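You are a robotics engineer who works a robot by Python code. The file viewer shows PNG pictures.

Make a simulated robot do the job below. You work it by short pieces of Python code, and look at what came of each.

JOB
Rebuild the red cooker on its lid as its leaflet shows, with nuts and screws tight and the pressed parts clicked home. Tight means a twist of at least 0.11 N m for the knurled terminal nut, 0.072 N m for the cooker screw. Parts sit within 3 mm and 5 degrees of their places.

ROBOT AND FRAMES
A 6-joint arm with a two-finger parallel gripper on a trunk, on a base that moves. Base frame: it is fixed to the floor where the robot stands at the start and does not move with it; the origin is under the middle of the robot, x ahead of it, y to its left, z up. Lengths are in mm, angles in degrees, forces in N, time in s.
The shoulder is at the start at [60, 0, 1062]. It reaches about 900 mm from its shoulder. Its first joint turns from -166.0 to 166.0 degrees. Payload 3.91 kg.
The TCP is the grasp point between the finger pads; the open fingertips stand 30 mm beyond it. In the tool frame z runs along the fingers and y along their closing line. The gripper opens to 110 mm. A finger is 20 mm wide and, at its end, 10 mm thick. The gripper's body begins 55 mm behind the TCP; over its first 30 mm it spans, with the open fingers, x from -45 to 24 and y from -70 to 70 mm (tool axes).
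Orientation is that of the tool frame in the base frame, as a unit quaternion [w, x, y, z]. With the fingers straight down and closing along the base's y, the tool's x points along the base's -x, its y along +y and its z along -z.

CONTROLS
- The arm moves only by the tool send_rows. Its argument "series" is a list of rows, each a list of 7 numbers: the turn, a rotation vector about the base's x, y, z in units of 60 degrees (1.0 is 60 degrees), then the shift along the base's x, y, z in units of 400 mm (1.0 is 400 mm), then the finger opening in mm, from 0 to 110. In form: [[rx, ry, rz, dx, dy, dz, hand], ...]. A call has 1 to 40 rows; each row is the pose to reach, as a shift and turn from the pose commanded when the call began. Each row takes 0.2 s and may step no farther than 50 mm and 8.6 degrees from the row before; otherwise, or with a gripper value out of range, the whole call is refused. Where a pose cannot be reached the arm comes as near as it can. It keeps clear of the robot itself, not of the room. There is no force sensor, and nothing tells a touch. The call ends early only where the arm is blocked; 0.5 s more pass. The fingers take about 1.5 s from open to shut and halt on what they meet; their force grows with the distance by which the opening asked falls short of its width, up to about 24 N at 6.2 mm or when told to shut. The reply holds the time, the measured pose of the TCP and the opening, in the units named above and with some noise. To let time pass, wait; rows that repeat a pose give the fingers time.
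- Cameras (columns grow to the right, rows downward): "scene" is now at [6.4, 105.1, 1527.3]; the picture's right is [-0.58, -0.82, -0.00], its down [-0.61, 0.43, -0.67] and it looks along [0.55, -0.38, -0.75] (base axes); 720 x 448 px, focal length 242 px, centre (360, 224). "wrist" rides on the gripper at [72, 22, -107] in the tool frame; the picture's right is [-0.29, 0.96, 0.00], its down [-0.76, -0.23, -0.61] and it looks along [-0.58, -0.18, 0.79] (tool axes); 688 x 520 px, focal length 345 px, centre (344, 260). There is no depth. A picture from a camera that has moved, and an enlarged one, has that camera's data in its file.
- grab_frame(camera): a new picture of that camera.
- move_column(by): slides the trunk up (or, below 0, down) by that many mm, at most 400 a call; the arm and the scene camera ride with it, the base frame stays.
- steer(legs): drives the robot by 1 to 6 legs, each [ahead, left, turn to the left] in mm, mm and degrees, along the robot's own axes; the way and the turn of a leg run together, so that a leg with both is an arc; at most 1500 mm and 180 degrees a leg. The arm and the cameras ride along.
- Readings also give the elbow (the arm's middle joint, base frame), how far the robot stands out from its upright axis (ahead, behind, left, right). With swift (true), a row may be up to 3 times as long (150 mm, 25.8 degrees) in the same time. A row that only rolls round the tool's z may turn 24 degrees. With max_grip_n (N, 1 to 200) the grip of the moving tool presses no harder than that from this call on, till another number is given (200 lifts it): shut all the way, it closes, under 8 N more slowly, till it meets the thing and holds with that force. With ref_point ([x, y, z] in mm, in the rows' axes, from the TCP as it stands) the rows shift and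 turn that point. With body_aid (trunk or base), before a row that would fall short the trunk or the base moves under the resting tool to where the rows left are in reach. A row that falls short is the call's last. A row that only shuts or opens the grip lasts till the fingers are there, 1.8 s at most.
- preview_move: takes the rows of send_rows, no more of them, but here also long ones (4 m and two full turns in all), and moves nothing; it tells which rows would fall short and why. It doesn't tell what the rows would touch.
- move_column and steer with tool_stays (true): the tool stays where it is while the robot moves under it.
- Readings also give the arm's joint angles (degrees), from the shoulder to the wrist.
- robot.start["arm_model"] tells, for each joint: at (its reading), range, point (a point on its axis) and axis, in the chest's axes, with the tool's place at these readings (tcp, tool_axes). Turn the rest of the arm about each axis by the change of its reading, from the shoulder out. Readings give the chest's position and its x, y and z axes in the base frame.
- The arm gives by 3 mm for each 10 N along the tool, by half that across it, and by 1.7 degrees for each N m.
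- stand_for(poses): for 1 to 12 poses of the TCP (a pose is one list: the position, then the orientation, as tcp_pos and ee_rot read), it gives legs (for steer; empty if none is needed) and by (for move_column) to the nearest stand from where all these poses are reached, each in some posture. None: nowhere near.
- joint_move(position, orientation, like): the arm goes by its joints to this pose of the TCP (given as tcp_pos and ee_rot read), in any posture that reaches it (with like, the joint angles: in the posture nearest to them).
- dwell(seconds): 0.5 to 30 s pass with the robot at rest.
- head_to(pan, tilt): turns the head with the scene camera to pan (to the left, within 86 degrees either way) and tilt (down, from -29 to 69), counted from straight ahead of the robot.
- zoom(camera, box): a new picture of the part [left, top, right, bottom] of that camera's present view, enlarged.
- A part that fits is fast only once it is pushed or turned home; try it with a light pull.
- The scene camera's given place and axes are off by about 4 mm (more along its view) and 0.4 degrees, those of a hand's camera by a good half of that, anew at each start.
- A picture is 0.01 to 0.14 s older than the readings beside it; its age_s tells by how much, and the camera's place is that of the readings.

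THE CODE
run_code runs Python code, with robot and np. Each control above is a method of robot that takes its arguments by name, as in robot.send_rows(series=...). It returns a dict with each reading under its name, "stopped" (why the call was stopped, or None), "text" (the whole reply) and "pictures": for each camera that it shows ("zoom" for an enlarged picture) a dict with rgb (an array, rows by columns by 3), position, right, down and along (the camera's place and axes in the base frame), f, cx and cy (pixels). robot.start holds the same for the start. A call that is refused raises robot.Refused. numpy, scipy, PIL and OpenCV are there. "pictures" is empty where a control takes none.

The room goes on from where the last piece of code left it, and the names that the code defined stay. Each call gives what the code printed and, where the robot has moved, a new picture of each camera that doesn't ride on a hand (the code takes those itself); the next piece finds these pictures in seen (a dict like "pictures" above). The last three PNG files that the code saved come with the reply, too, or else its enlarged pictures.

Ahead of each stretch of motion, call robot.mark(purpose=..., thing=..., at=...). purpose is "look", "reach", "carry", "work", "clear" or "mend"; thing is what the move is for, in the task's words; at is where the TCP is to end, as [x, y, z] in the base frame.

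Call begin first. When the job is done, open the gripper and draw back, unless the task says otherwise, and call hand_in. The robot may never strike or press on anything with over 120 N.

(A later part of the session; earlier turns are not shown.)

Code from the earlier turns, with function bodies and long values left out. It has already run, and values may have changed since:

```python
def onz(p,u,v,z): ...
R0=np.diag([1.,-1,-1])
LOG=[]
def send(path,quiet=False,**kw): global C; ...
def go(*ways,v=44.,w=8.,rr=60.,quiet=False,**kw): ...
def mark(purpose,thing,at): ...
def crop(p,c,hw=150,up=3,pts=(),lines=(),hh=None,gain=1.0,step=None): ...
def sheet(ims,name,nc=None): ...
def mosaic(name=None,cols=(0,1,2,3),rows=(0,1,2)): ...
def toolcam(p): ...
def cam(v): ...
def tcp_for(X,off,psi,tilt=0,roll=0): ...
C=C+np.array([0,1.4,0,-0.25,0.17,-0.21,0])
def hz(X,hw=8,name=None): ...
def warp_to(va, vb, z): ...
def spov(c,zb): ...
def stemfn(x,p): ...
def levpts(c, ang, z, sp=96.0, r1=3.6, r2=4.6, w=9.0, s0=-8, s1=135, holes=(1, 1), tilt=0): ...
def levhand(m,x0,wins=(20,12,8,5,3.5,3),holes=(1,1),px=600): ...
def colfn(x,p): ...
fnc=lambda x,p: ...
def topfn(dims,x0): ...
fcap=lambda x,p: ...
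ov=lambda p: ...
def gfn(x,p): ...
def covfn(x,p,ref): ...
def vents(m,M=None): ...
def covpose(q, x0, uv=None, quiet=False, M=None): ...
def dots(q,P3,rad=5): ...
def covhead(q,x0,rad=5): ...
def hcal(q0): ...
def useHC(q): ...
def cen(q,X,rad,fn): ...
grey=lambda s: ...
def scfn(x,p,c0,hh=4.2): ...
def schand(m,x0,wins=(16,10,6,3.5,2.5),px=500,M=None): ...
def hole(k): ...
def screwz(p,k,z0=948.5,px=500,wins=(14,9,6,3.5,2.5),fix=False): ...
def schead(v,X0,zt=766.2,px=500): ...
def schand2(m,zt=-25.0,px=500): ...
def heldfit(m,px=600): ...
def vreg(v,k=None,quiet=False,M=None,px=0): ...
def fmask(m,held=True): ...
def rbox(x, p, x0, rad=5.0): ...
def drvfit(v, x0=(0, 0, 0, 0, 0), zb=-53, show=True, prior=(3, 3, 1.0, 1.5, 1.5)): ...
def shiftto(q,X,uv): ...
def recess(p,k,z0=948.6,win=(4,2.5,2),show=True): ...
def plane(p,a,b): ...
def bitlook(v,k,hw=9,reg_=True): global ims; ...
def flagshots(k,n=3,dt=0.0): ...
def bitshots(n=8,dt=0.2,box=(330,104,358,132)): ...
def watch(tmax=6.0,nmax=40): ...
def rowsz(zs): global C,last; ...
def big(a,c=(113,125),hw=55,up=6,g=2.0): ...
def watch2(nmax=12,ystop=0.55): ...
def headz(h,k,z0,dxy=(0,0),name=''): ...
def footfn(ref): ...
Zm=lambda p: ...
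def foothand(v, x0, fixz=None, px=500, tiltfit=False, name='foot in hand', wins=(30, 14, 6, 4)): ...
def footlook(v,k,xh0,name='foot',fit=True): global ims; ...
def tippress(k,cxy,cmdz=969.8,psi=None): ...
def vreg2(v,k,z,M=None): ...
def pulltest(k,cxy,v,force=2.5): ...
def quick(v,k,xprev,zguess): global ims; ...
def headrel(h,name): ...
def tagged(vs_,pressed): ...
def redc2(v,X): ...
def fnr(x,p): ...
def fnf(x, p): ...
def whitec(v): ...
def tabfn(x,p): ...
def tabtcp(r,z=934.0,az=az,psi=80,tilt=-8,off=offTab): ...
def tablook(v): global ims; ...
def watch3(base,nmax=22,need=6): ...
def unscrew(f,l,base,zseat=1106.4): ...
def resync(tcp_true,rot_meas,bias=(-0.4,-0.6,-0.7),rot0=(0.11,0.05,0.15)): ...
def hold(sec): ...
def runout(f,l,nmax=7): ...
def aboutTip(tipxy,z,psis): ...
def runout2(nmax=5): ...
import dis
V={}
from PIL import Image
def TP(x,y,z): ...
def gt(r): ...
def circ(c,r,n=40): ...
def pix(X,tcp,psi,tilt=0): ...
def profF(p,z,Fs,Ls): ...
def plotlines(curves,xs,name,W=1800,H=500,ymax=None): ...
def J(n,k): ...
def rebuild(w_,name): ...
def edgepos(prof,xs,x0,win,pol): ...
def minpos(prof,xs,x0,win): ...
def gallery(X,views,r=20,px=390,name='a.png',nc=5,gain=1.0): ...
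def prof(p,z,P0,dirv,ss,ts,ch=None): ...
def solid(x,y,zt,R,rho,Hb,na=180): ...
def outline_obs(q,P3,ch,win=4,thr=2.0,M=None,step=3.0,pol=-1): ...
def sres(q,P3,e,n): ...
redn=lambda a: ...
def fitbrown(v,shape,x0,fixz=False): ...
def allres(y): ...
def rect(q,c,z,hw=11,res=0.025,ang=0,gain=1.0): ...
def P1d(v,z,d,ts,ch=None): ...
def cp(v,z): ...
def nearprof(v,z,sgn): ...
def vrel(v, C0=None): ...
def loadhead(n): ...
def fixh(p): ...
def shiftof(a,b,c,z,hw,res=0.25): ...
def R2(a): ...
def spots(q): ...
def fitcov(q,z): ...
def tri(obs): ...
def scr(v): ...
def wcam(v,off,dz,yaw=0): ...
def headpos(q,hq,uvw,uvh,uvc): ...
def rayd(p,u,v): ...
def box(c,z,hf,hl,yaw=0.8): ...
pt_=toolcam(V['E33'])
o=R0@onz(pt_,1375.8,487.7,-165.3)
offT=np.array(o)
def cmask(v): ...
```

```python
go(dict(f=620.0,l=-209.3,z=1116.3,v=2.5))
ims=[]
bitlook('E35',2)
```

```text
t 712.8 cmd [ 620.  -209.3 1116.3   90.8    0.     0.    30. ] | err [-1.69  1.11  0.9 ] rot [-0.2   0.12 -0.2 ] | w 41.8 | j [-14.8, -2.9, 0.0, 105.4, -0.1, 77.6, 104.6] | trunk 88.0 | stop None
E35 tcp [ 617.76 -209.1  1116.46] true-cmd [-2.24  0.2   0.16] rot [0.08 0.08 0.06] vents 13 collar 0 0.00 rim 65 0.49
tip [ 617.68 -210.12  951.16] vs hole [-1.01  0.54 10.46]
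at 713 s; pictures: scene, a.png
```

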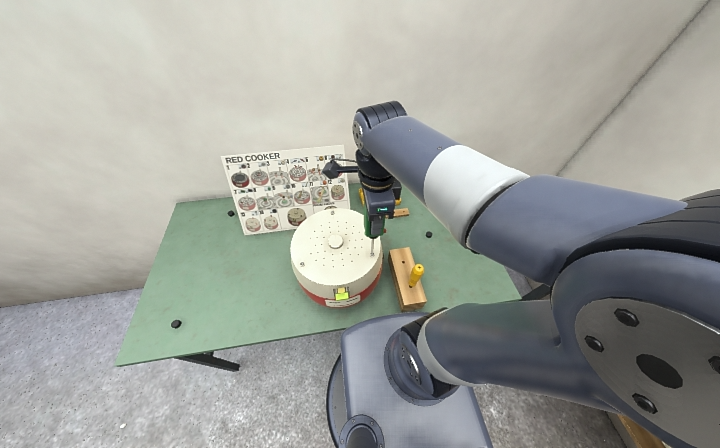

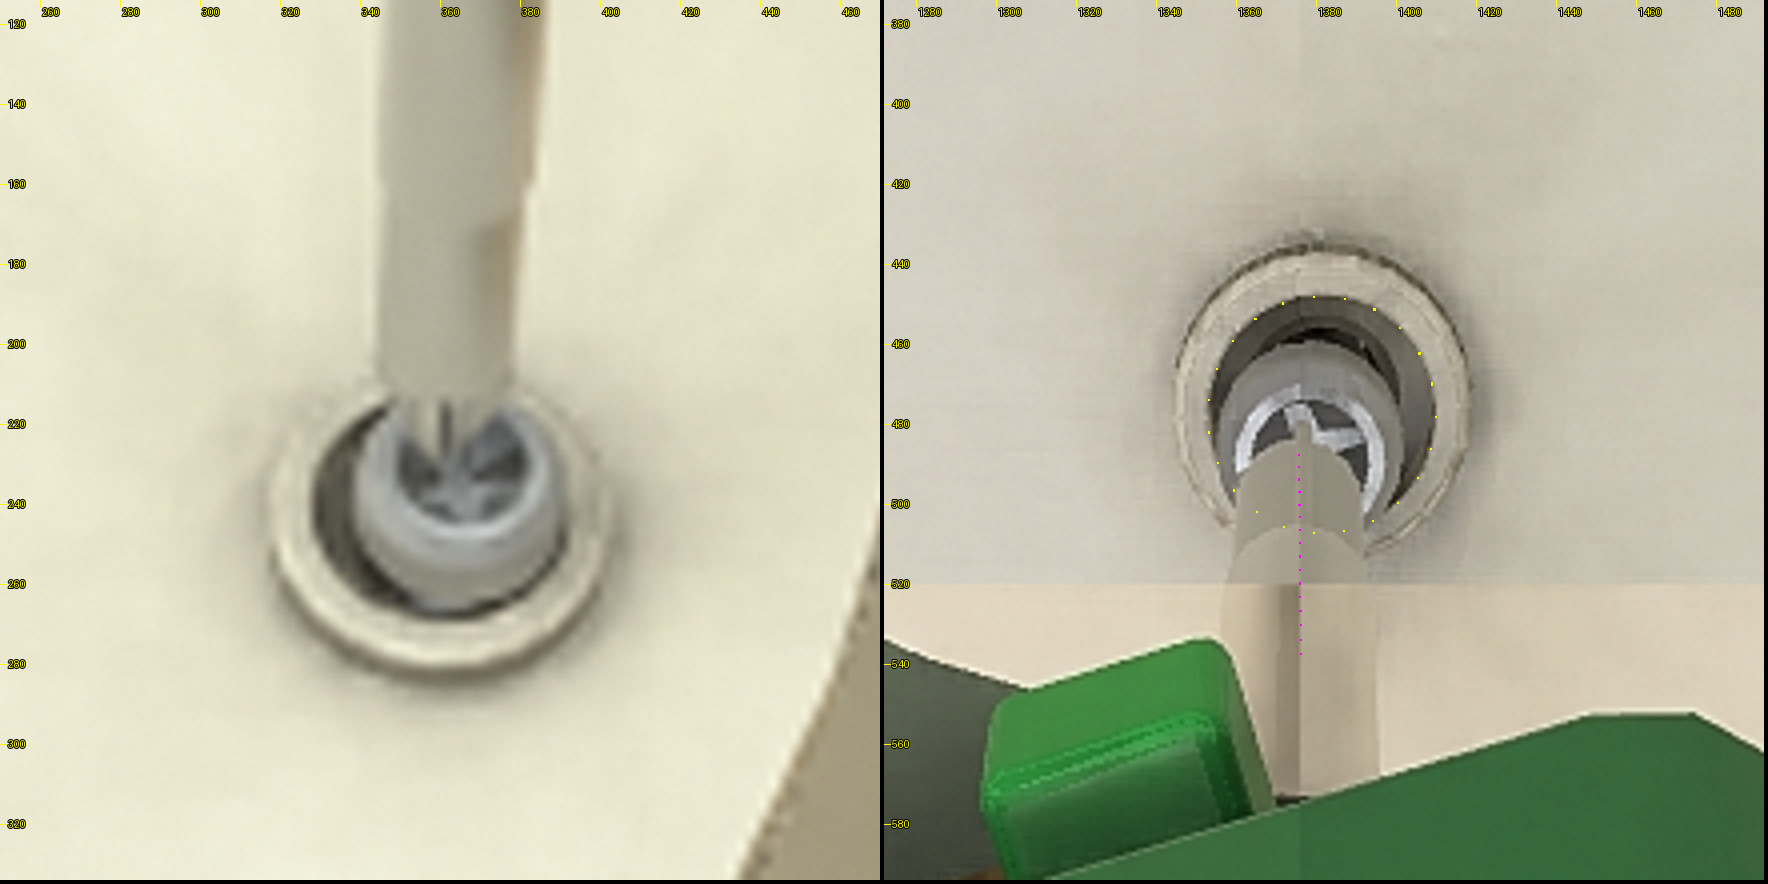

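```python
def drivein(df,dl,z0=1107.3,z1=1103.0,nr=17):
    path=[]; c=C.copy(); zs_=C[2]
    n=int(np.ceil((zs_-z0)/1.9))
    for i in range(1,n+1):
        c=C.copy(); s=min(1,i/2); c[0]+=df*s; c[1]+=dl*s; c[2]=zs_+(z0-zs_)*i/n; path.append(c)
    for i in range(1,nr+1):
        c=path[n-1].copy(); c[2]=z0+(z1-z0)*i/nr; path.append(c)
    send(path)
drivein(0.6,-0.5)
fr,lg=watch2(14,0.15)
np.set_printoptions(linewidth=200,suppress=True,precision=2)
print(lg)
sheet([Image.fromarray(f) for f in fr],'a.png',7)
```

```text
t 717.6 cmd [ 620.6 -209.8 1103.    90.8    0.     0.    30. ] | err [0.04 0.11 5.8 ] rot [0.08 0.35 0.05] | w 41.8 | j [-14.1, -2.0, 0.0, 106.3, 0.2, 76.1, 103.4] | trunk 88.0 | stop None
[[ 0.    0.05  0.54  0.34 -1.27 -1.62  2.83  0.03]
 [ 1.    0.05  0.54  0.54 -1.28 -1.59  2.83  0.06]
 [ 2.    0.1   0.64  0.68 -1.7  -0.51  4.    0.03]]
at 718 s; pictures: scene, a.png
```

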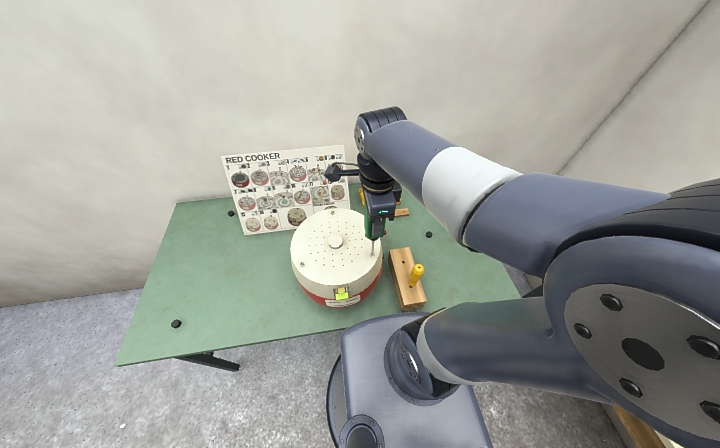

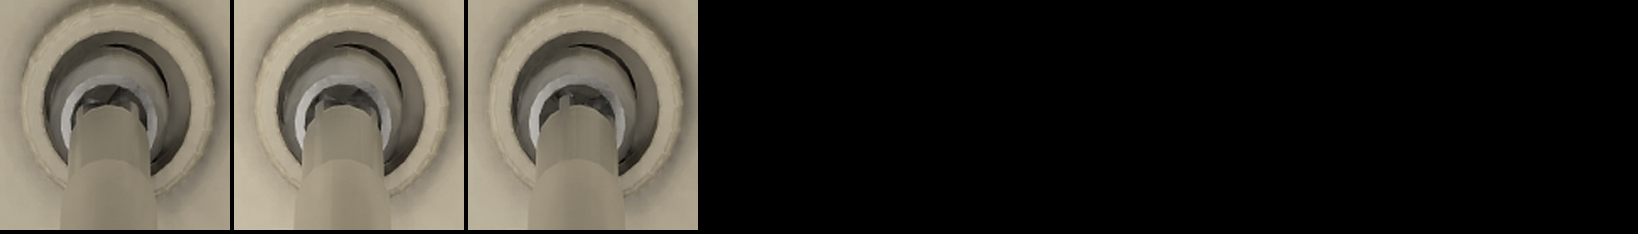

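```python
t=tcp_for([615.9,-20.55,953.5],offT,150,0)
mark('mend','cooker screw (left), drive tight',[t[0],t[1],1106])
go(dict(z=1117,v=7),dict(f=619,l=-190,z=1126,psi=97,v=30),dict(f=t[0],l=t[1]-8,z=1126,psi=148,v=36),dict(f=t[0],l=t[1],z=t[2],psi=150,v=5),rr=8)
ims=[]
bitlook('E36',1)
```

```text
t 720.6 cmd [ 614.76  -20.04 1118.8   150.      0.      0.     30.  ] | err [-0.67  1.84 -0.7 ] rot [ 0.12  0.11 -0.07] | w 41.8 | j [-44.8, 11.8, 0.0, 90.6, 0.1, 77.5, 75.2] | trunk 88.0 | stop None
E36 tcp [ 612.8   -18.66 1116.98] true-cmd [-1.96  1.38 -1.82] rot [ 0.02 -0.03  0.19] vents 3 collar 0 0.00 rim 96 0.26
tip [614.02 -19.1  951.68] vs hole [-1.75  1.32 10.98]
at 721 s; pictures: scene, a.png
```

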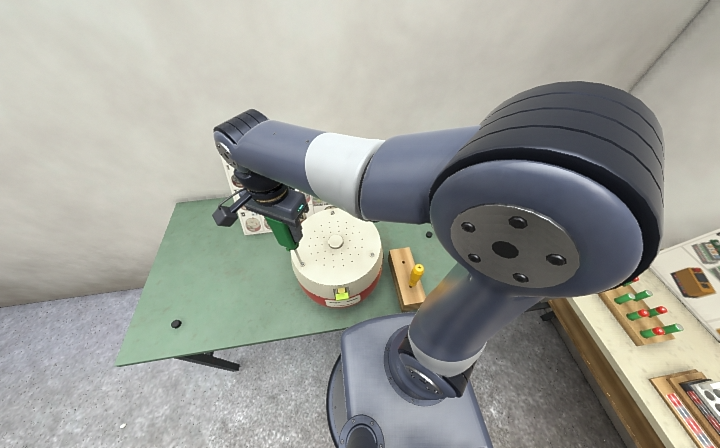

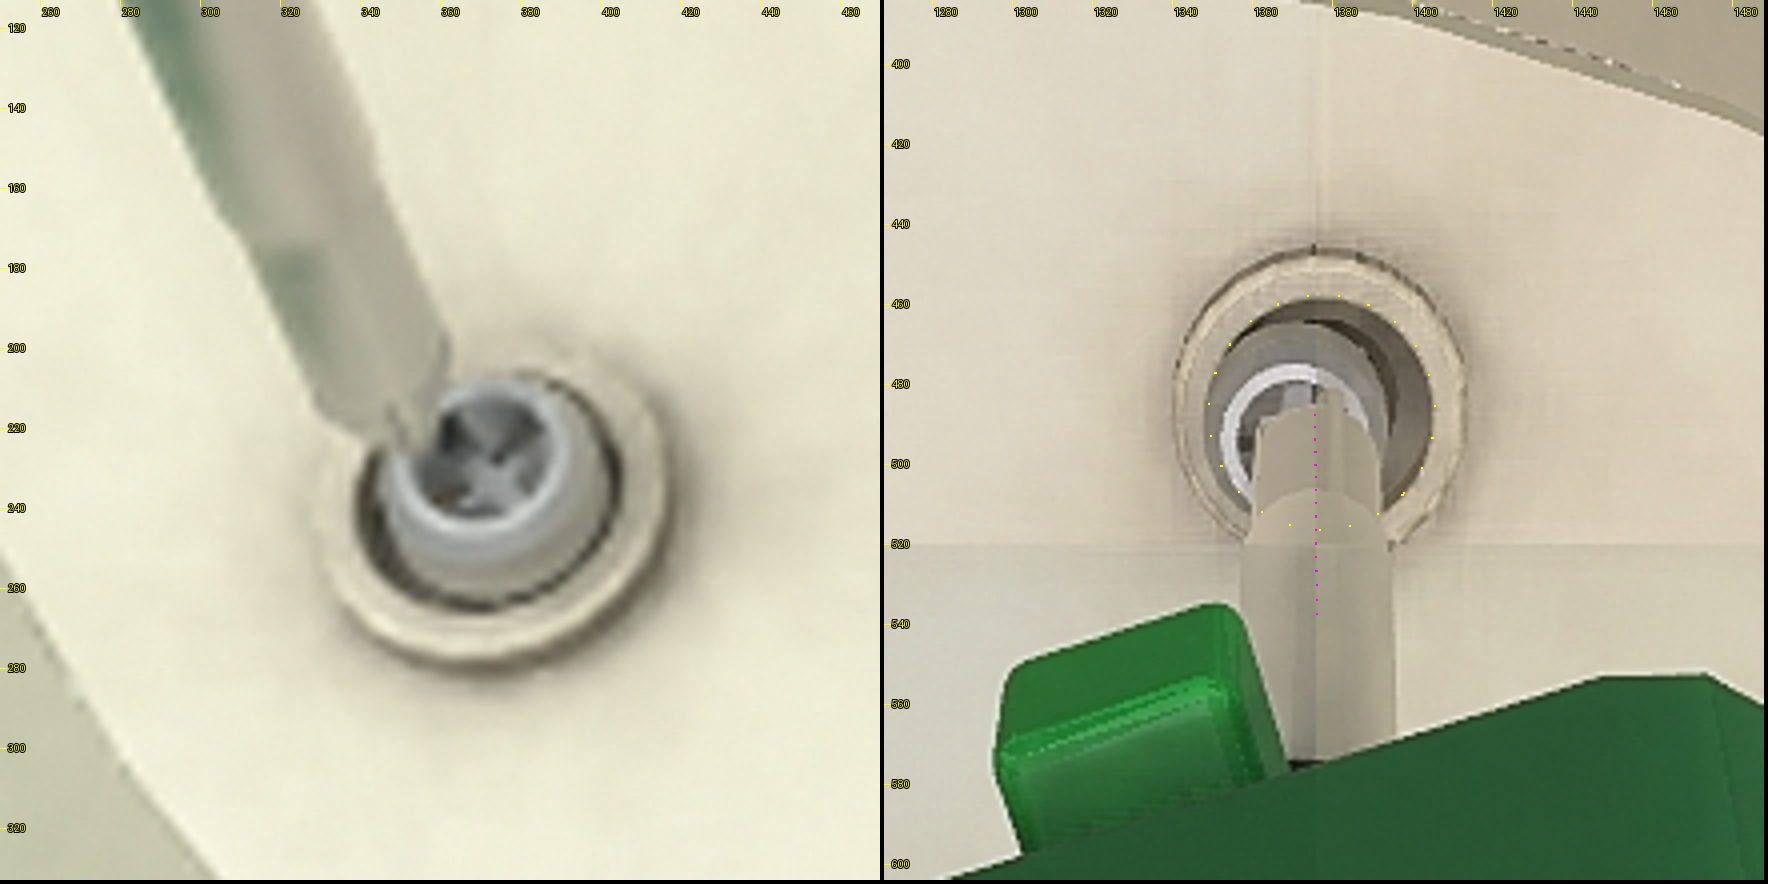

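```python
drivein(0.8,-0.7,z0=1107.5,z1=1103.2,nr=14)
fr,lg=watch2(24,0.25)
ok=(lg[:,3]>0.25).sum()>=3
if ok: go(dict(z=1120,v=7))
print(lg,ok)
sheet([Image.fromarray(f) for f in fr],'a.png',8)
```

```text
t 724.7 cmd [ 615.56  -20.74 1103.2   150.      0.      0.     30.  ] | err [-0.29  0.23  6.1 ] rot [ 0.23 -0.01 -0.07] | w 41.8 | j [-44.4, 12.0, 0.0, 91.9, 0.2, 75.9, 74.7] | trunk 88.0 | stop None
t 727.5 cmd [ 615.56  -20.74 1120.    150.      0.      0.     30.  ] | err [-0.69  0.14  2.  ] rot [ 0.11 -0.   -0.23] | w 42.1 | j [-44.5, 11.4, 0.0, 90.5, 0.1, 78.0, 74.9] | trunk 88.0 | stop None
[[ 0.    0.1   0.08 -0.03 -2.02 -0.82  6.13  0.04]
 [ 1.    0.1   0.09 -0.03 -2.05 -0.82  6.02  0.05]
 [ 2.    0.11  0.09 -0.03 -2.05 -0.81  5.91  0.03]
 [ 3.    0.11  0.1  -0.03 -2.05 -0.79  5.8   0.05]
 [ 4.    0.11  0.09 -0.03 -2.05 -0.79  5.7   0.05]
 [ 5.    0.12  0.09 -0.03 -2.05 -0.79  5.6   0.05]
 [ 6.    0.18  0.11 -0.01 -2.69 -0.73  4.32  0.05]
 [ 7.    0.18  0.12 -0.01 -2.7  -0.75  4.22  0.03]
 [ 8.    0.17  0.12 -0.01 -2.71 -0.76  4.22  0.04]
 [ 9.    0.17  0.13 -0.01 -2.64 -0.71  4.12  0.05]
 [10.    0.17  0.13 -0.01 -2.64 -0.71  4.02  0.03]
 [11.    0.17  0.13 -0.01 -2.64 -0.71  3.91  0.04]
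 [12.    0.17  0.13  0.   -2.72 -0.74  3.91  0.04]
 [13.    0.18  0.11  0.01 -2.71 -0.86  3.92  0.04]
 [14.    0.2   0.12  0.08 -2.48 -0.9   3.71  0.02]
 [15.    0.09  0.11 -0.05 -2.27 -0.93  3.42  0.04]
 [16.    0.1   0.14 -0.   -2.2  -0.84  3.39  0.04]
 [17.    0.08  0.14  0.06 -2.22 -0.85  3.4   0.05]
 [18.    0.07  0.13  0.12 -2.24 -0.87  3.42  0.02]
 [19.    0.08 -0.01  0.34 -1.67 -0.39  3.53  0.04]
 [20.    0.07 -0.02  0.42 -1.63 -0.24  3.53  0.04]
 [21.    0.06 -0.01  0.5  -1.65 -0.23  3.55  0.05]] True
at 728 s; pictures: scene, a.png
```

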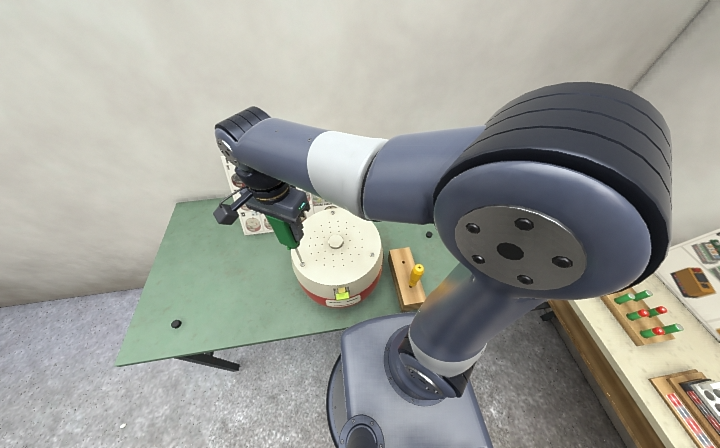

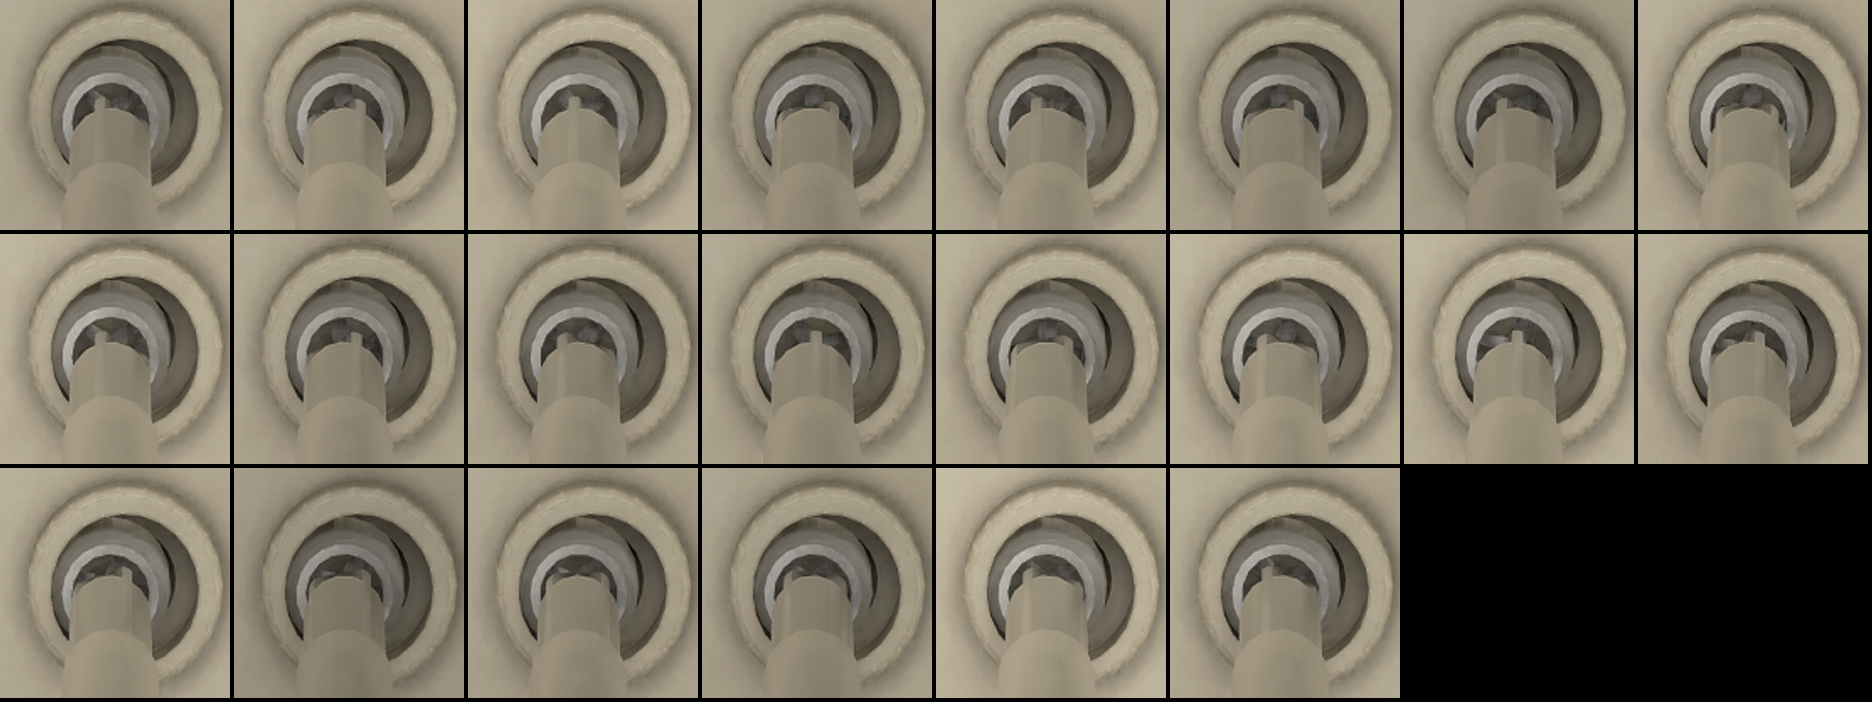

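```python
t=tcp_for([782.2,-112.9,953.5],offT,210,0)
mark('mend','cooker screw (back), drive tight',[t[0],t[1],1106])
go(dict(f=630,l=-27,z=1130,psi=155,v=24),dict(f=t[0]-8,l=t[1]+4,z=1128,psi=208,v=36),dict(f=t[0],l=t[1],z=t[2],psi=210,v=5),rr=8)
ims=[]
bitlook('E37',0)
```

```text
t 730.6 cmd [ 781.19 -113.63 1118.8   210.      0.      0.     30.  ] | err [1.25 0.07 1.  ] rot [-0.06  0.36 -0.14] | w 42.1 | j [-21.0, 25.4, 0.0, 72.9, 0.0, 81.8, -8.6] | trunk 88.0 | stop None
E37 tcp [ 780.67 -112.56 1118.64] true-cmd [-0.52  1.06 -0.16] rot [-0.22  0.4   0.12] vents 14 collar 0 0.00 rim 66 0.51
tip [ 780.53 -112.46  953.33] vs hole [-1.46  0.56 12.63]
at 731 s; pictures: scene, a.png
```

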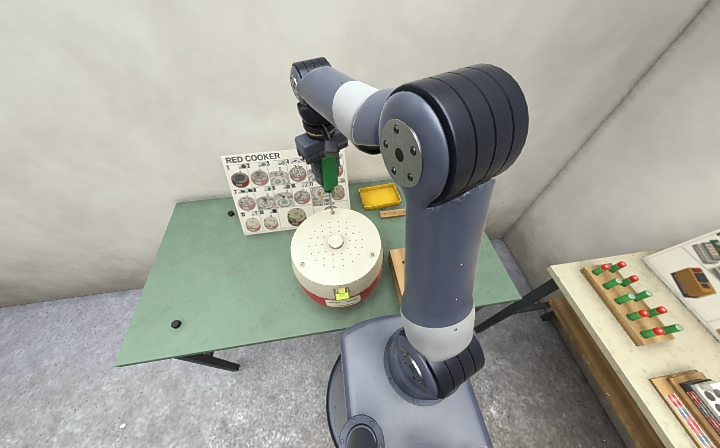

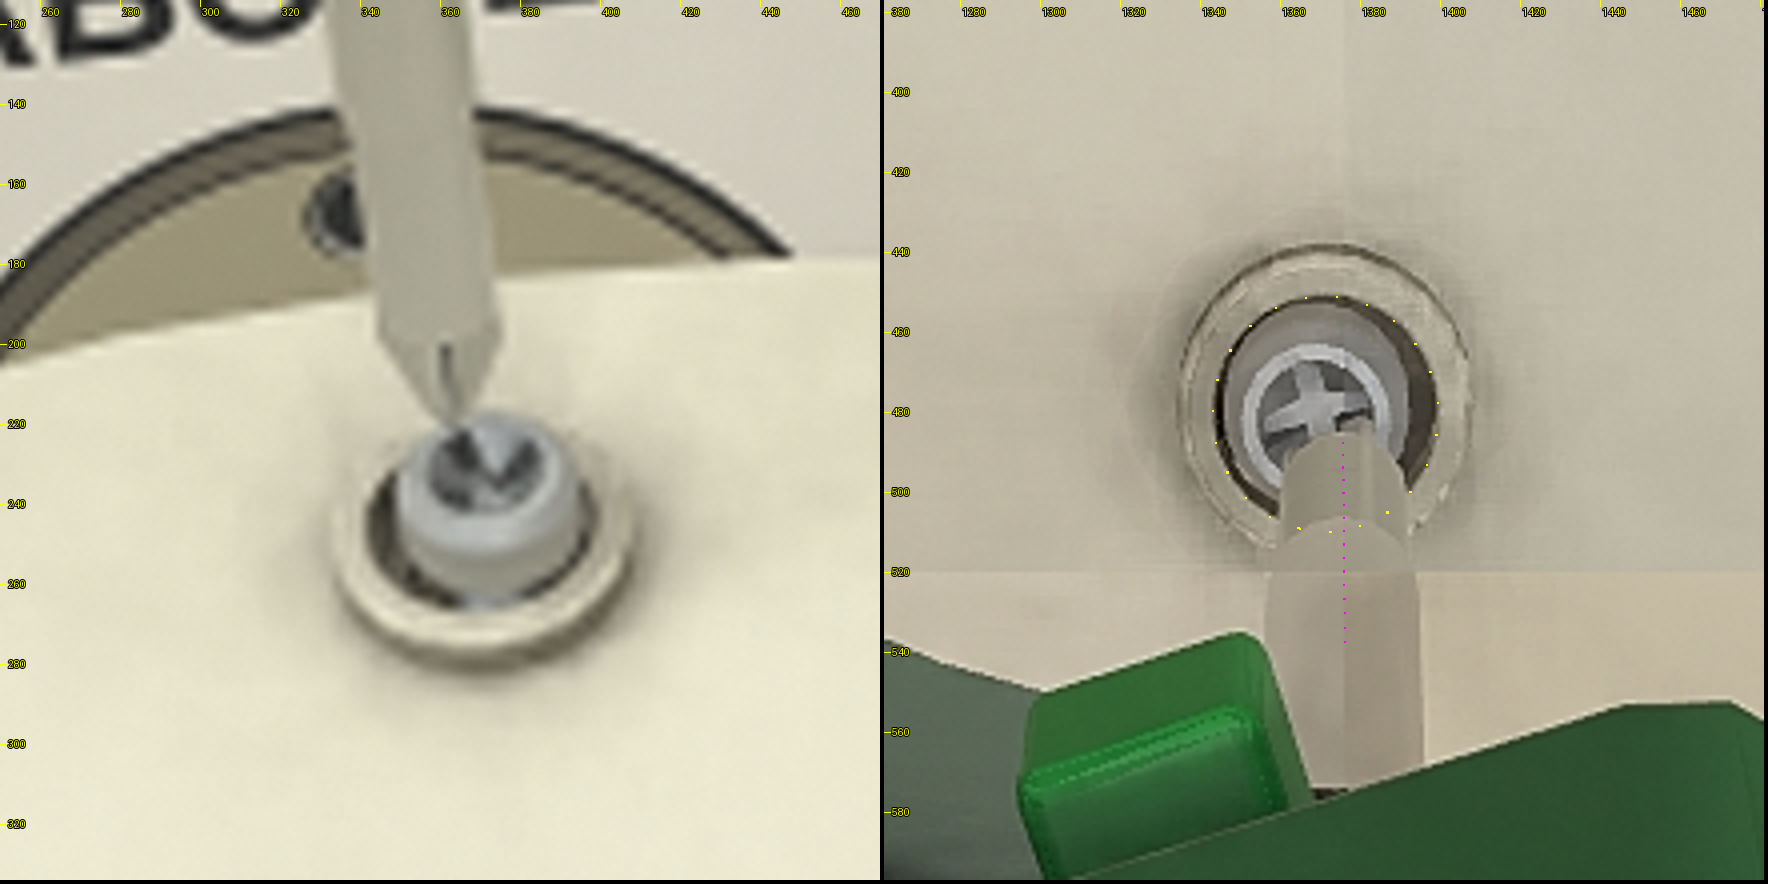

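```python
drivein(0.5,-0.4,z0=1107.3,z1=1102.8,nr=16)
fr,lg=watch2(22,0.2)
ok=(lg[:,3]>0.2).sum()>=3
if ok: go(dict(z=1120,v=7))
print(lg,ok)
sheet([Image.fromarray(f) for f in fr],'a.png',8)
```

```text
t 735.6 cmd [ 781.69 -114.03 1102.8   210.      0.      0.     30.  ] | err [0.07 1.8  6.1 ] rot [-0.35 -0.32 -0.02] | w 42.0 | j [-21.1, 25.7, 0.0, 74.6, -0.4, 79.7, -8.4] | trunk 88.0 | stop None
t 738.0 cmd [ 781.69 -114.03 1120.    210.      0.      0.     30.  ] | err [-0.45 -0.03 -0.2 ] rot [-0.22  0.4  -0.02] | w 42.0 | j [-20.8, 25.3, 0.0, 72.8, 0.0, 82.1, -8.7] | trunk 88.0 | stop None
[[ 0.   -0.48 -0.24 -0.03 -1.63  0.32  4.86  0.03]
 [ 1.   -0.45 -0.25 -0.01 -1.69  0.13  4.78  0.05]
 [ 2.   -0.4  -0.26 -0.01 -1.68 -0.01  4.71  0.05]
 [ 3.   -0.39 -0.26 -0.01 -1.68  0.03  4.61  0.02]
 [ 4.   -0.39 -0.25 -0.01 -1.64 -0.07  4.51  0.04]
 [ 5.   -0.39 -0.25 -0.02 -1.65 -0.08  4.41  0.05]
 [ 6.   -0.39 -0.24 -0.02 -1.7   0.01  4.39  0.03]
 [ 7.   -0.34 -0.29  0.01 -1.82 -0.99  3.67  0.02]
 [ 8.   -0.34 -0.29  0.01 -1.82 -0.99  3.57  0.03]
 [ 9.   -0.34 -0.29  0.02 -1.82 -0.99  3.57  0.04]
 [10.   -0.34 -0.3   0.04 -1.83 -0.95  3.67  0.04]
 [11.   -0.39 -0.36  0.04 -1.85 -0.32  3.46  0.02]
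 [12.   -0.39 -0.36  0.06 -1.71 -0.34  3.56  0.04]
 [13.   -0.38 -0.36  0.18 -1.79 -0.31  3.56  0.05]
 [14.   -0.34 -0.16  0.34 -2.   -0.24  3.61  0.05]
 [15.   -0.34 -0.16  0.37 -2.01 -0.19  3.61  0.03]
 [16.   -0.35 -0.16  0.44 -1.98 -0.22  3.61  0.04]] True
at 738 s; pictures: scene, a.png
```

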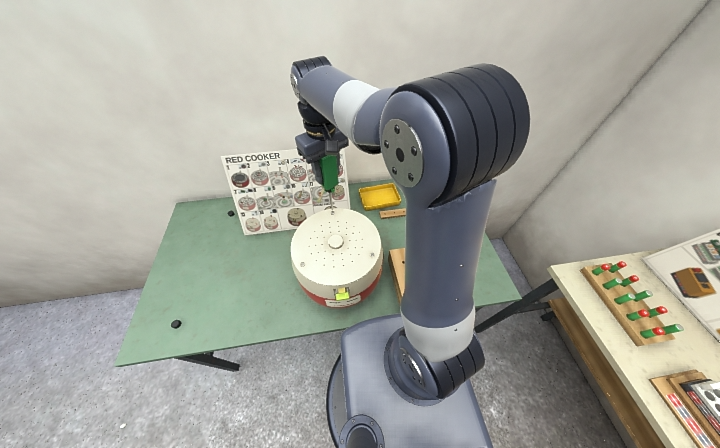

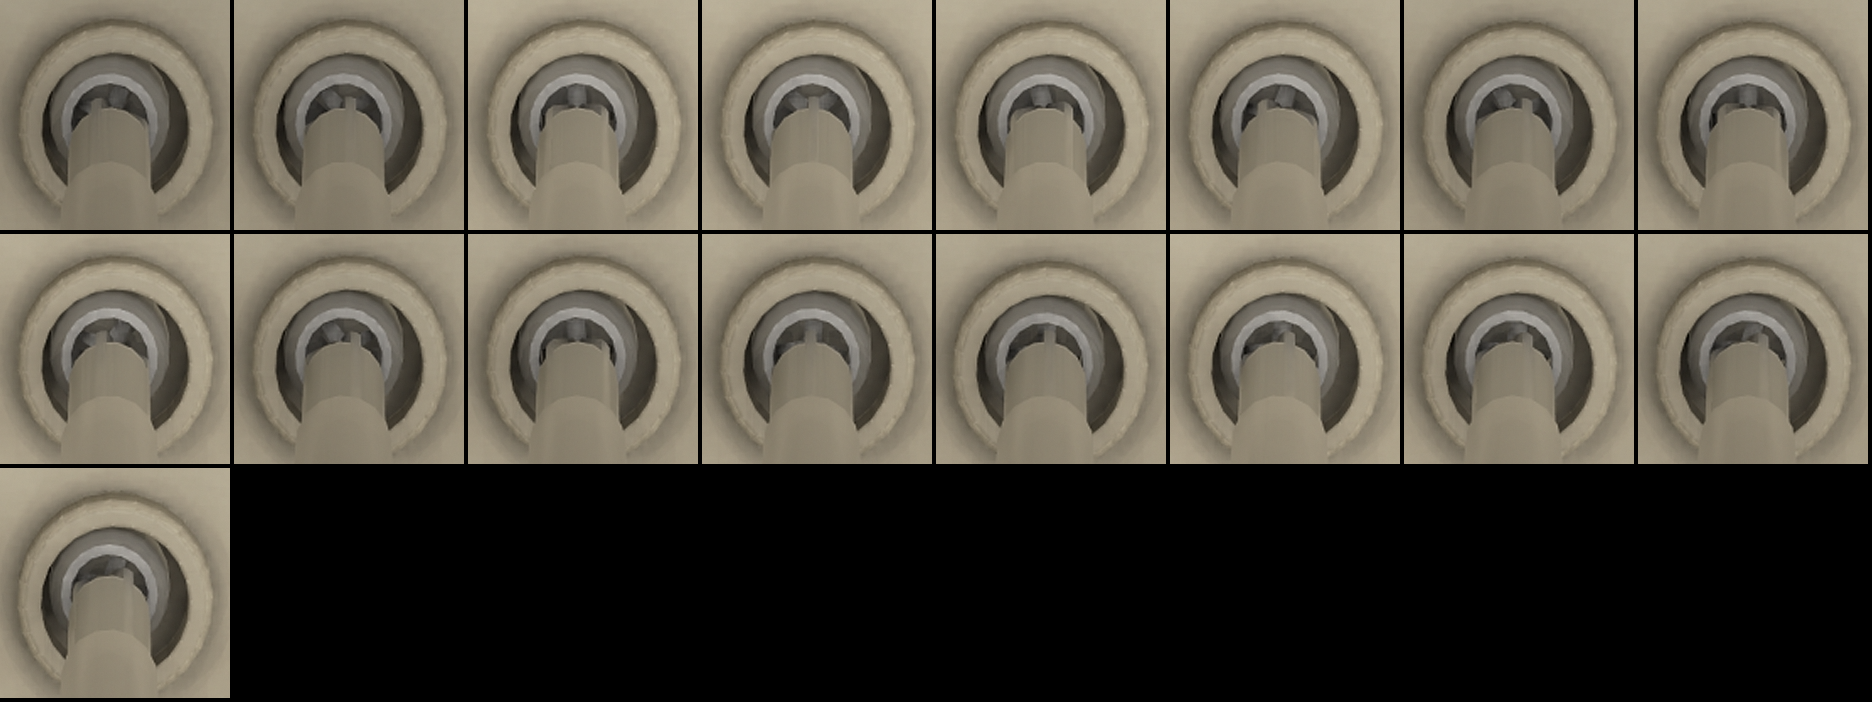

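```python
ims=[]
for k in (0,1,2):
    hk=hz(np.r_[hole(k)[:2],945],hw=5)
    try: r_=headz(hk,k,944.7,name='screw%d'%k); print(k,r_)
    except Exception as e: print(k,e); ims.append(crop(hk,np.r_[hole(k)[:2],945],hw=55,up=4,step=20))
bl=ims[:]; ims=[]
bitlook('E38',0)
sheet(bl,'b.png',3)
```

```text
collar [ 781.19 -114.81] inl 19/20 med 0.63
screw0 recess [944.24  -0.24] inl 16/18 med 0.60
0 None
collar [615.61 -21.32] inl 17/19 med 0.48
screw1 recess [945.06   0.33] inl 19/21 med 0.74
1 None
collar [ 620.11 -211.79] inl 39/42 med 0.26
screw2 recess [945.09   0.37] inl 27/29 med 0.49
2 None
E38 tcp [ 780.57 -113.61 1120.13] true-cmd [-1.11  0.41  0.13] rot [-0.23  0.43  0.11] vents 14 collar 0 0.00 rim 67 0.54
tip [ 780.36 -113.56  954.83] vs hole [-1.63 -0.55 14.13]
at 738 s; pictures: a.png, b.png
```

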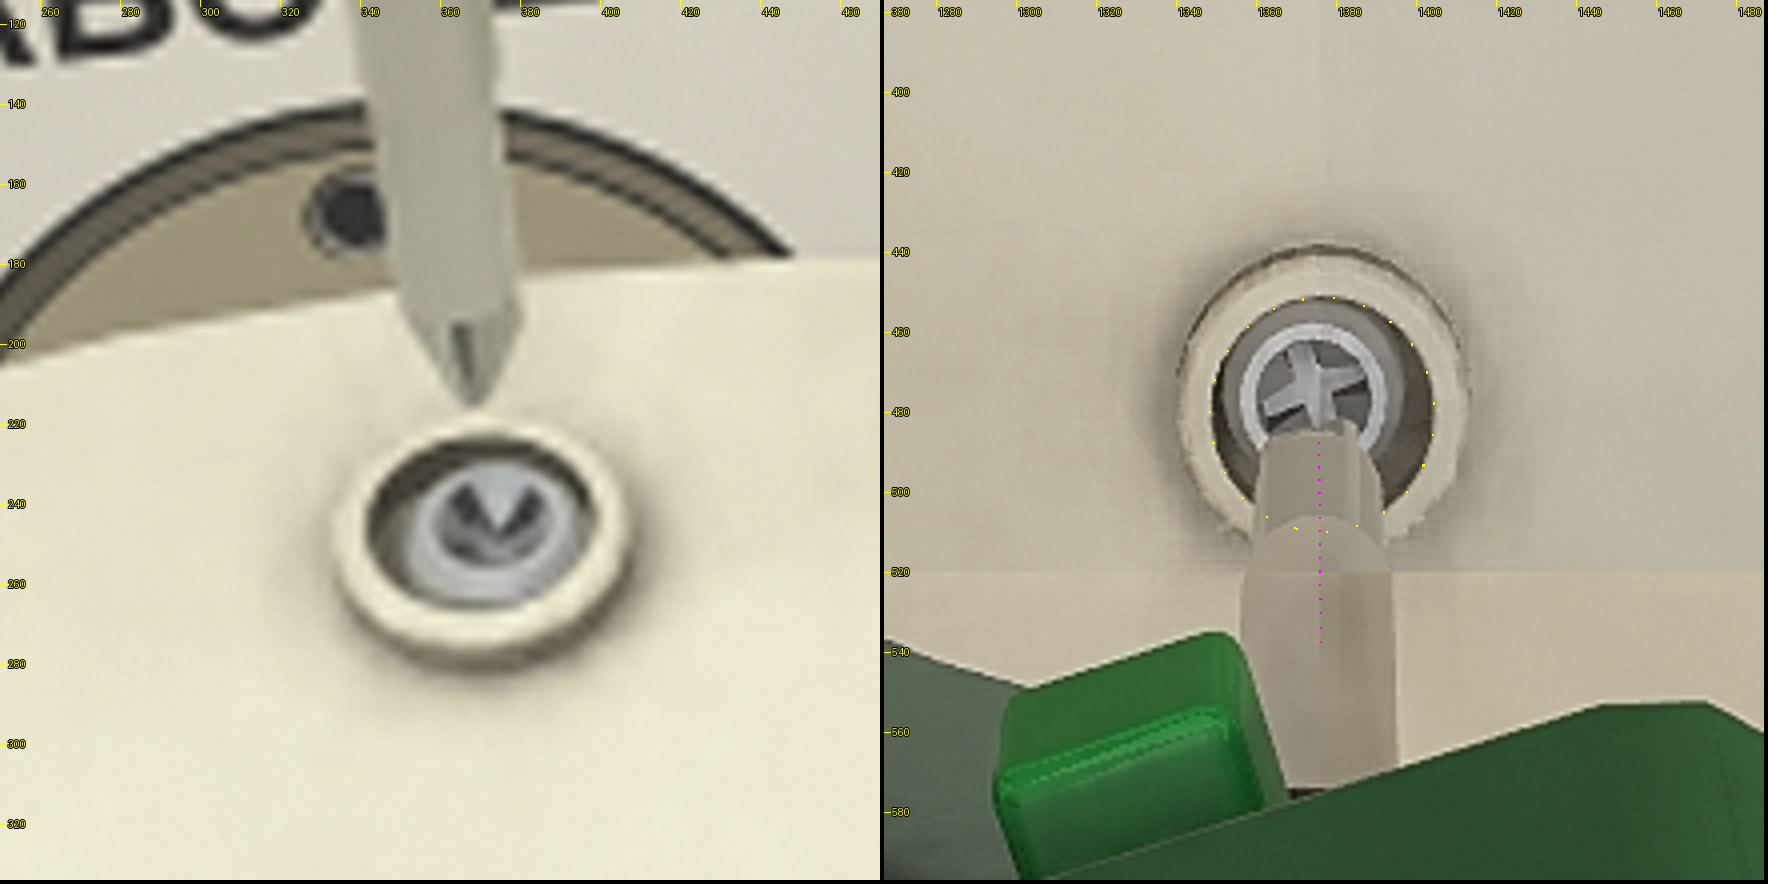

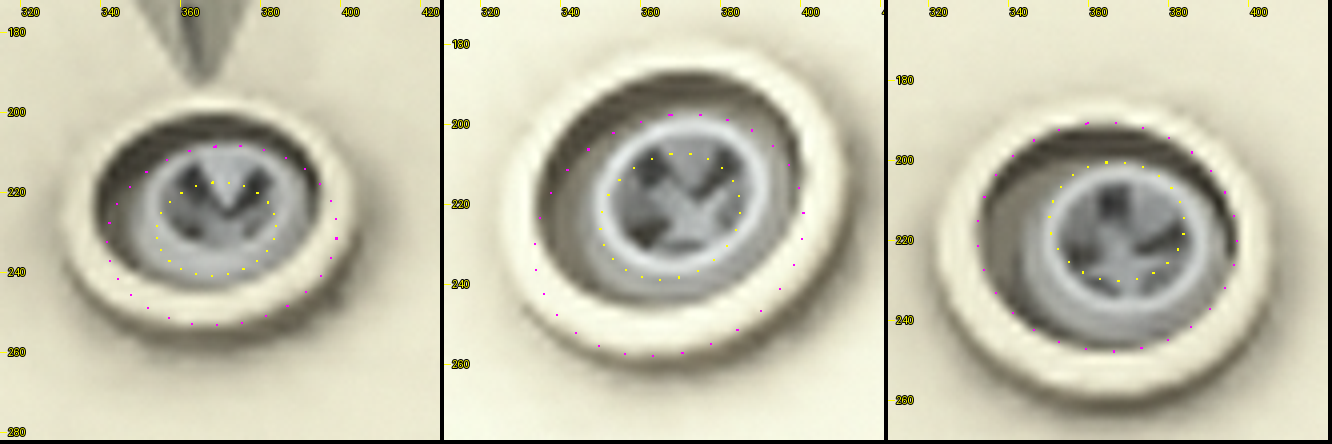

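```python
t=tcp_for([648.0,-326.3,824],offT,270.8,1.3); print(t)
mark('carry','electric driver back into its block',[t[0],t[1],912.5])
go(dict(f=768,l=-135,z=1134,psi=216,v=26),dict(f=t[0]+4,l=t[1]+8,z=1128,psi=268,tilt=1.3,v=40),dict(f=t[0],l=t[1],z=1012,psi=270.8,v=34),dict(z=t[2],v=9),rr=24)
mosaic('E39'); q=cam('E39')
h=hz([648,-326.3,820],hw=8)
ims=[crop(q,[648,-326.3,816],hw=70,up=4,lines=[circ([648,-326.3,813.2],5.5)],pts=[q['tcp']+q['R']@offT],step=20),Image.fromarray(h['rgb']).resize((900,560))]
sheet(ims,'a.png',2)
```

```text
[ 648.09 -323.79  989.29]
t 741.4 cmd [ 648.09 -323.79  989.29  270.8     1.3     0.     30.  ] | err [ 0.1  -2.73 -0.29] rot [-0.02  0.28 -0.05] | w 42.0 | j [8.4, 12.5, 0.0, 115.4, -1.7, 52.2, -97.9] | trunk 88.0 | stop None
at 741 s; pictures: scene, a.png
```

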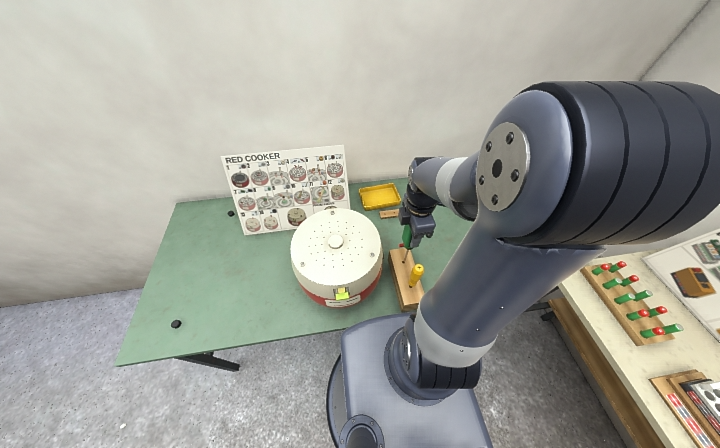

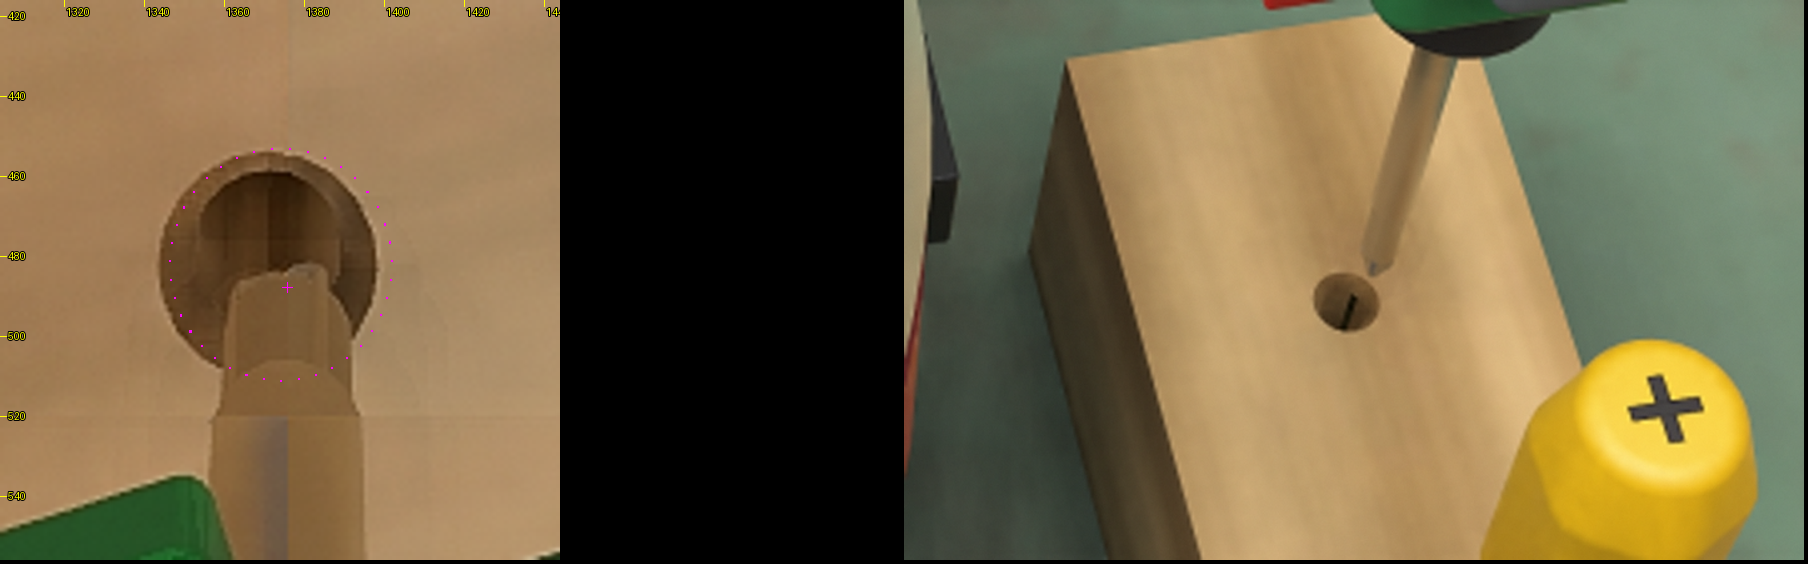

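```python
Hh=onz(q,1370.8,481.6,813.2); T=q['tcp']+q['R']@offT; print(Hh,T)
d=(Hh-T)[:2]
go(dict(f=C[0]+0.7*d[0],l=C[1]+0.55*d[1],z=984,v=3),dict(z=968,v=7),dict(z=917,v=18),dict(z=912.6,v=3))
mosaic('E40')
h=hz([647.4,-325.6,850],hw=26)
ims=[Image.fromarray(V['E40']['rgb']).resize((980,556)),Image.fromarray(h['rgb']).resize((900,560))]
sheet(ims,'a.png',2)
```

```text
[ 648.62 -326.64  813.2 ] [ 647.24 -327.78  823.59]
t 744.5 cmd [ 649.05 -323.16  912.6   270.8     1.3     0.     30.  ] | err [ 0.28 -1.2   0.8 ] rot [-0.04  0.02 -0.2 ] | w 41.9 | j [8.2, 24.0, 0.0, 119.6, -2.1, 36.3, -96.9] | trunk 88.0 | stop None
at 745 s; pictures: scene, a.png
```

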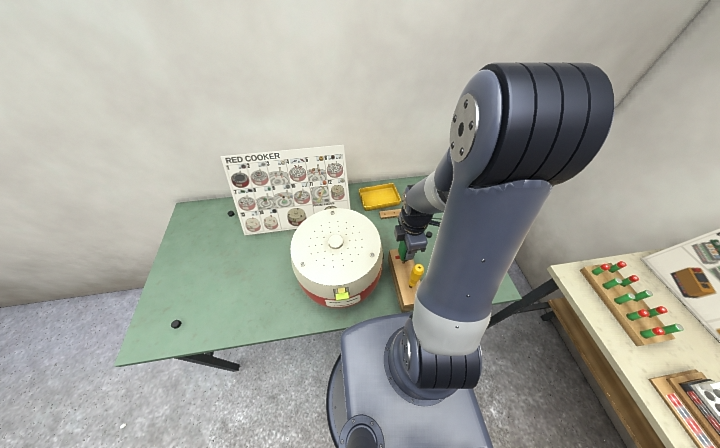

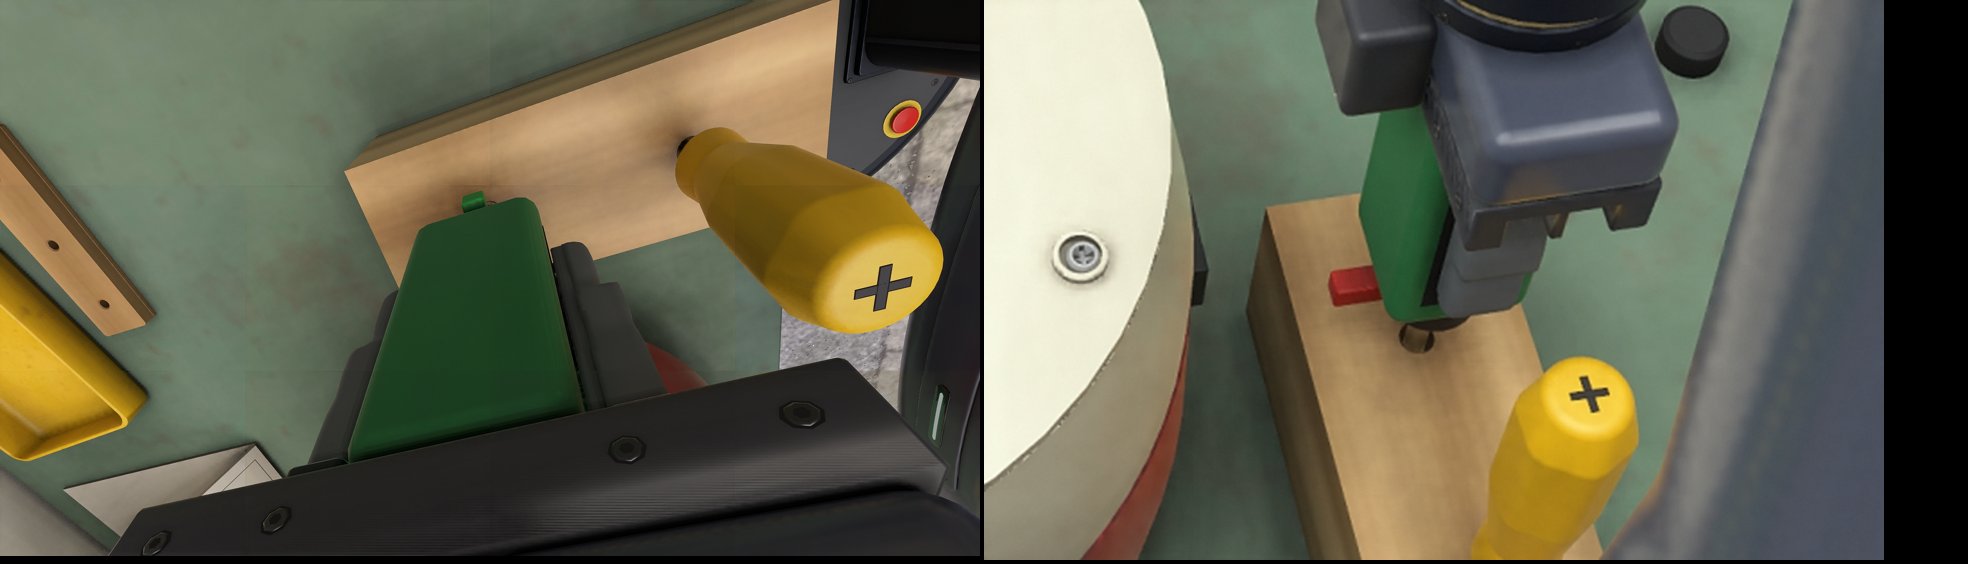

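```python
import dis
def sk(fn):
    out=[];line=None
    for i in dis.get_instructions(fn):
        if i.opname.startswith(('LOAD_','STORE_')) or i.opname in('BINARY_OP','KW_NAMES','COMPARE_OP'):
            a=i.argrepr.replace('NULL + ','').replace(' + NULL','').replace('NULL|self + ','')
            if 'code object' in a: a='<fn>'
            out.append(('=>' if i.opname.startswith('STORE') else '')+a+(';' if i.opname.startswith('STORE') else ''))
        elif i.opname.startswith('CALL'): out.append('()')
        elif i.opname=='BINARY_SUBSCR': out.append('[]')
    print(fn.__name__,':',' '.join(out)[:2600]);print()
for f_ in (foothand,footlook,quick,footfn,tippress,cam,toolcam): sk(f_)
p=robot.grab_frame(camera='scene')['pictures']['scene']
Image.fromarray(p['rgb']).resize((1440,896),Image.LANCZOS).save('a.png')
```

```text
foothand : V v [] =>m; lvlcam m () =>p; handmask m () =>M; np array|self x0 float () =>x0, x0; None 2 =>ref; ref <fn> =>fn; 50 50 fixz 0.01 50 tiltfit 1.0 1.0 0.001 0.001 + =>pr; mvfit p fn np r_ x0 None 3 0 0 [] wins, M pr, name px 1.0 ('wins', 'masks', 'prior', 'name', 'px', 'thr') ()

footlook : =>ims; mosaic v () V v [] =>m; foothand v, xh0 None 3 450 (14, 7, 4, 3) fit ('px', 'wins', 'tiltfit') () =>x; Rof m 'C' [] 3 6 () =>Rc; np array|self np linspace|self 0 6.28 24 () t z_ =>t; (-1, 14.5) =>z_; R0 Rc T @ np array|self x 0 [] 13.5 np cos|self t () * + x 1 [] 13.5 np sin|self t () * + x 2 [] z_ + () @ =>z_; =>t; () =>hull; vreg v, k handmask m, hull () ('k', 'M') () =>p; hole k () =>H; p 'tcp' [] p 'R' [] Rc T @ x None 3 @ + =>B; print 'foot bottom' np round|self B 2 () 'vs hole' np round|self B, H - 2 () 'tilt' np round|self x 3 5 p 'rot' [] None 2 + 2 () () ims append|self crop p, H (0, 0, 10) + 200 1.125 50 arcp H None 2 7.45 940.7 0 359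 30 () 0 [] 2 arcp H None 2 5.57 943.7 0 359 30 () 0 [] 1 ('hw', 'up', 'step', 'lines') () () hz H (0, 0, 12) + 14 ('hw',) () =>h, h; V v [] 'head' =>; ims append|self crop h, H (0, 0, 12) + 150 1.5 50 1.2 ('hw', 'up', 'step', 'gain') () () sheet ims 'a.png' 3 () p, x B =>z_; =>t;

quick : =>ims; mosaic v () V v [] =>m; foothand v, xprev None 3 450 (8, 5, 4, 3) ' in hand' ('px', 'wins', 'name') () =>x; Rof m 'C' [] 3 6 () =>Rc; np array|self np linspace|self 0 6.28 24 () t z_ =>t; (-1, 14.5) =>z_; R0 Rc T @ np array|self x 0 [] 13.5 np cos|self t () * + x 1 [] 13.5 np sin|self t () * + x 2 [] z_ + () @ =>z_; =>t; () =>hull; m 'C' [] copy|self () =>c0; np r_ c0 None 2 zguess, c0 3 None [] m 'C' =>; vreg v, k handmask m, hull () True ('k', 'M', 'quiet') () =>p; c0, m 'C' =>; p 'tcp' [] p 'R' [] Rc T @ x None 3 @ + =>B; print v 'cmd z %.1f true-cmd' C 2 [] % np round|self p 'tcp' [] C None 3 - 2 () 'foot vs hole' np round|self B hole k () - 2 () () p, x B =>z_; =>t; c0, m 'C' =>;

footfn : ref <fn> =>fn; fn

tippress : psi C 3 [] psi =>psi; mark 'work' 'rubber foot' cxy 0 [] cxy 1 [] cmdz () grip 31 200 () go dict cxy 0 [] cxy 1 [] 991 0 psi 10 ('f', 'l', 'z', 'tilt', 'psi', 'v') () () grip 0 200 () go dict 984 4 ('z', 'v') () dict cmdz 3 ('z', 'v') () 0.3 ('rr',) ()

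cam : V v [] =>p; v POSE camat p POSE v [] () () best p ()

toolcam : dict p () =>q; R0 RC @ =>Rc; q update|self R0 TC @ Rc None None 0 [] Rc None None 1 [] Rc None None 2 [] ('position', 'right', 'down', 'along') () q
at 745 s; pictures: a.png
```

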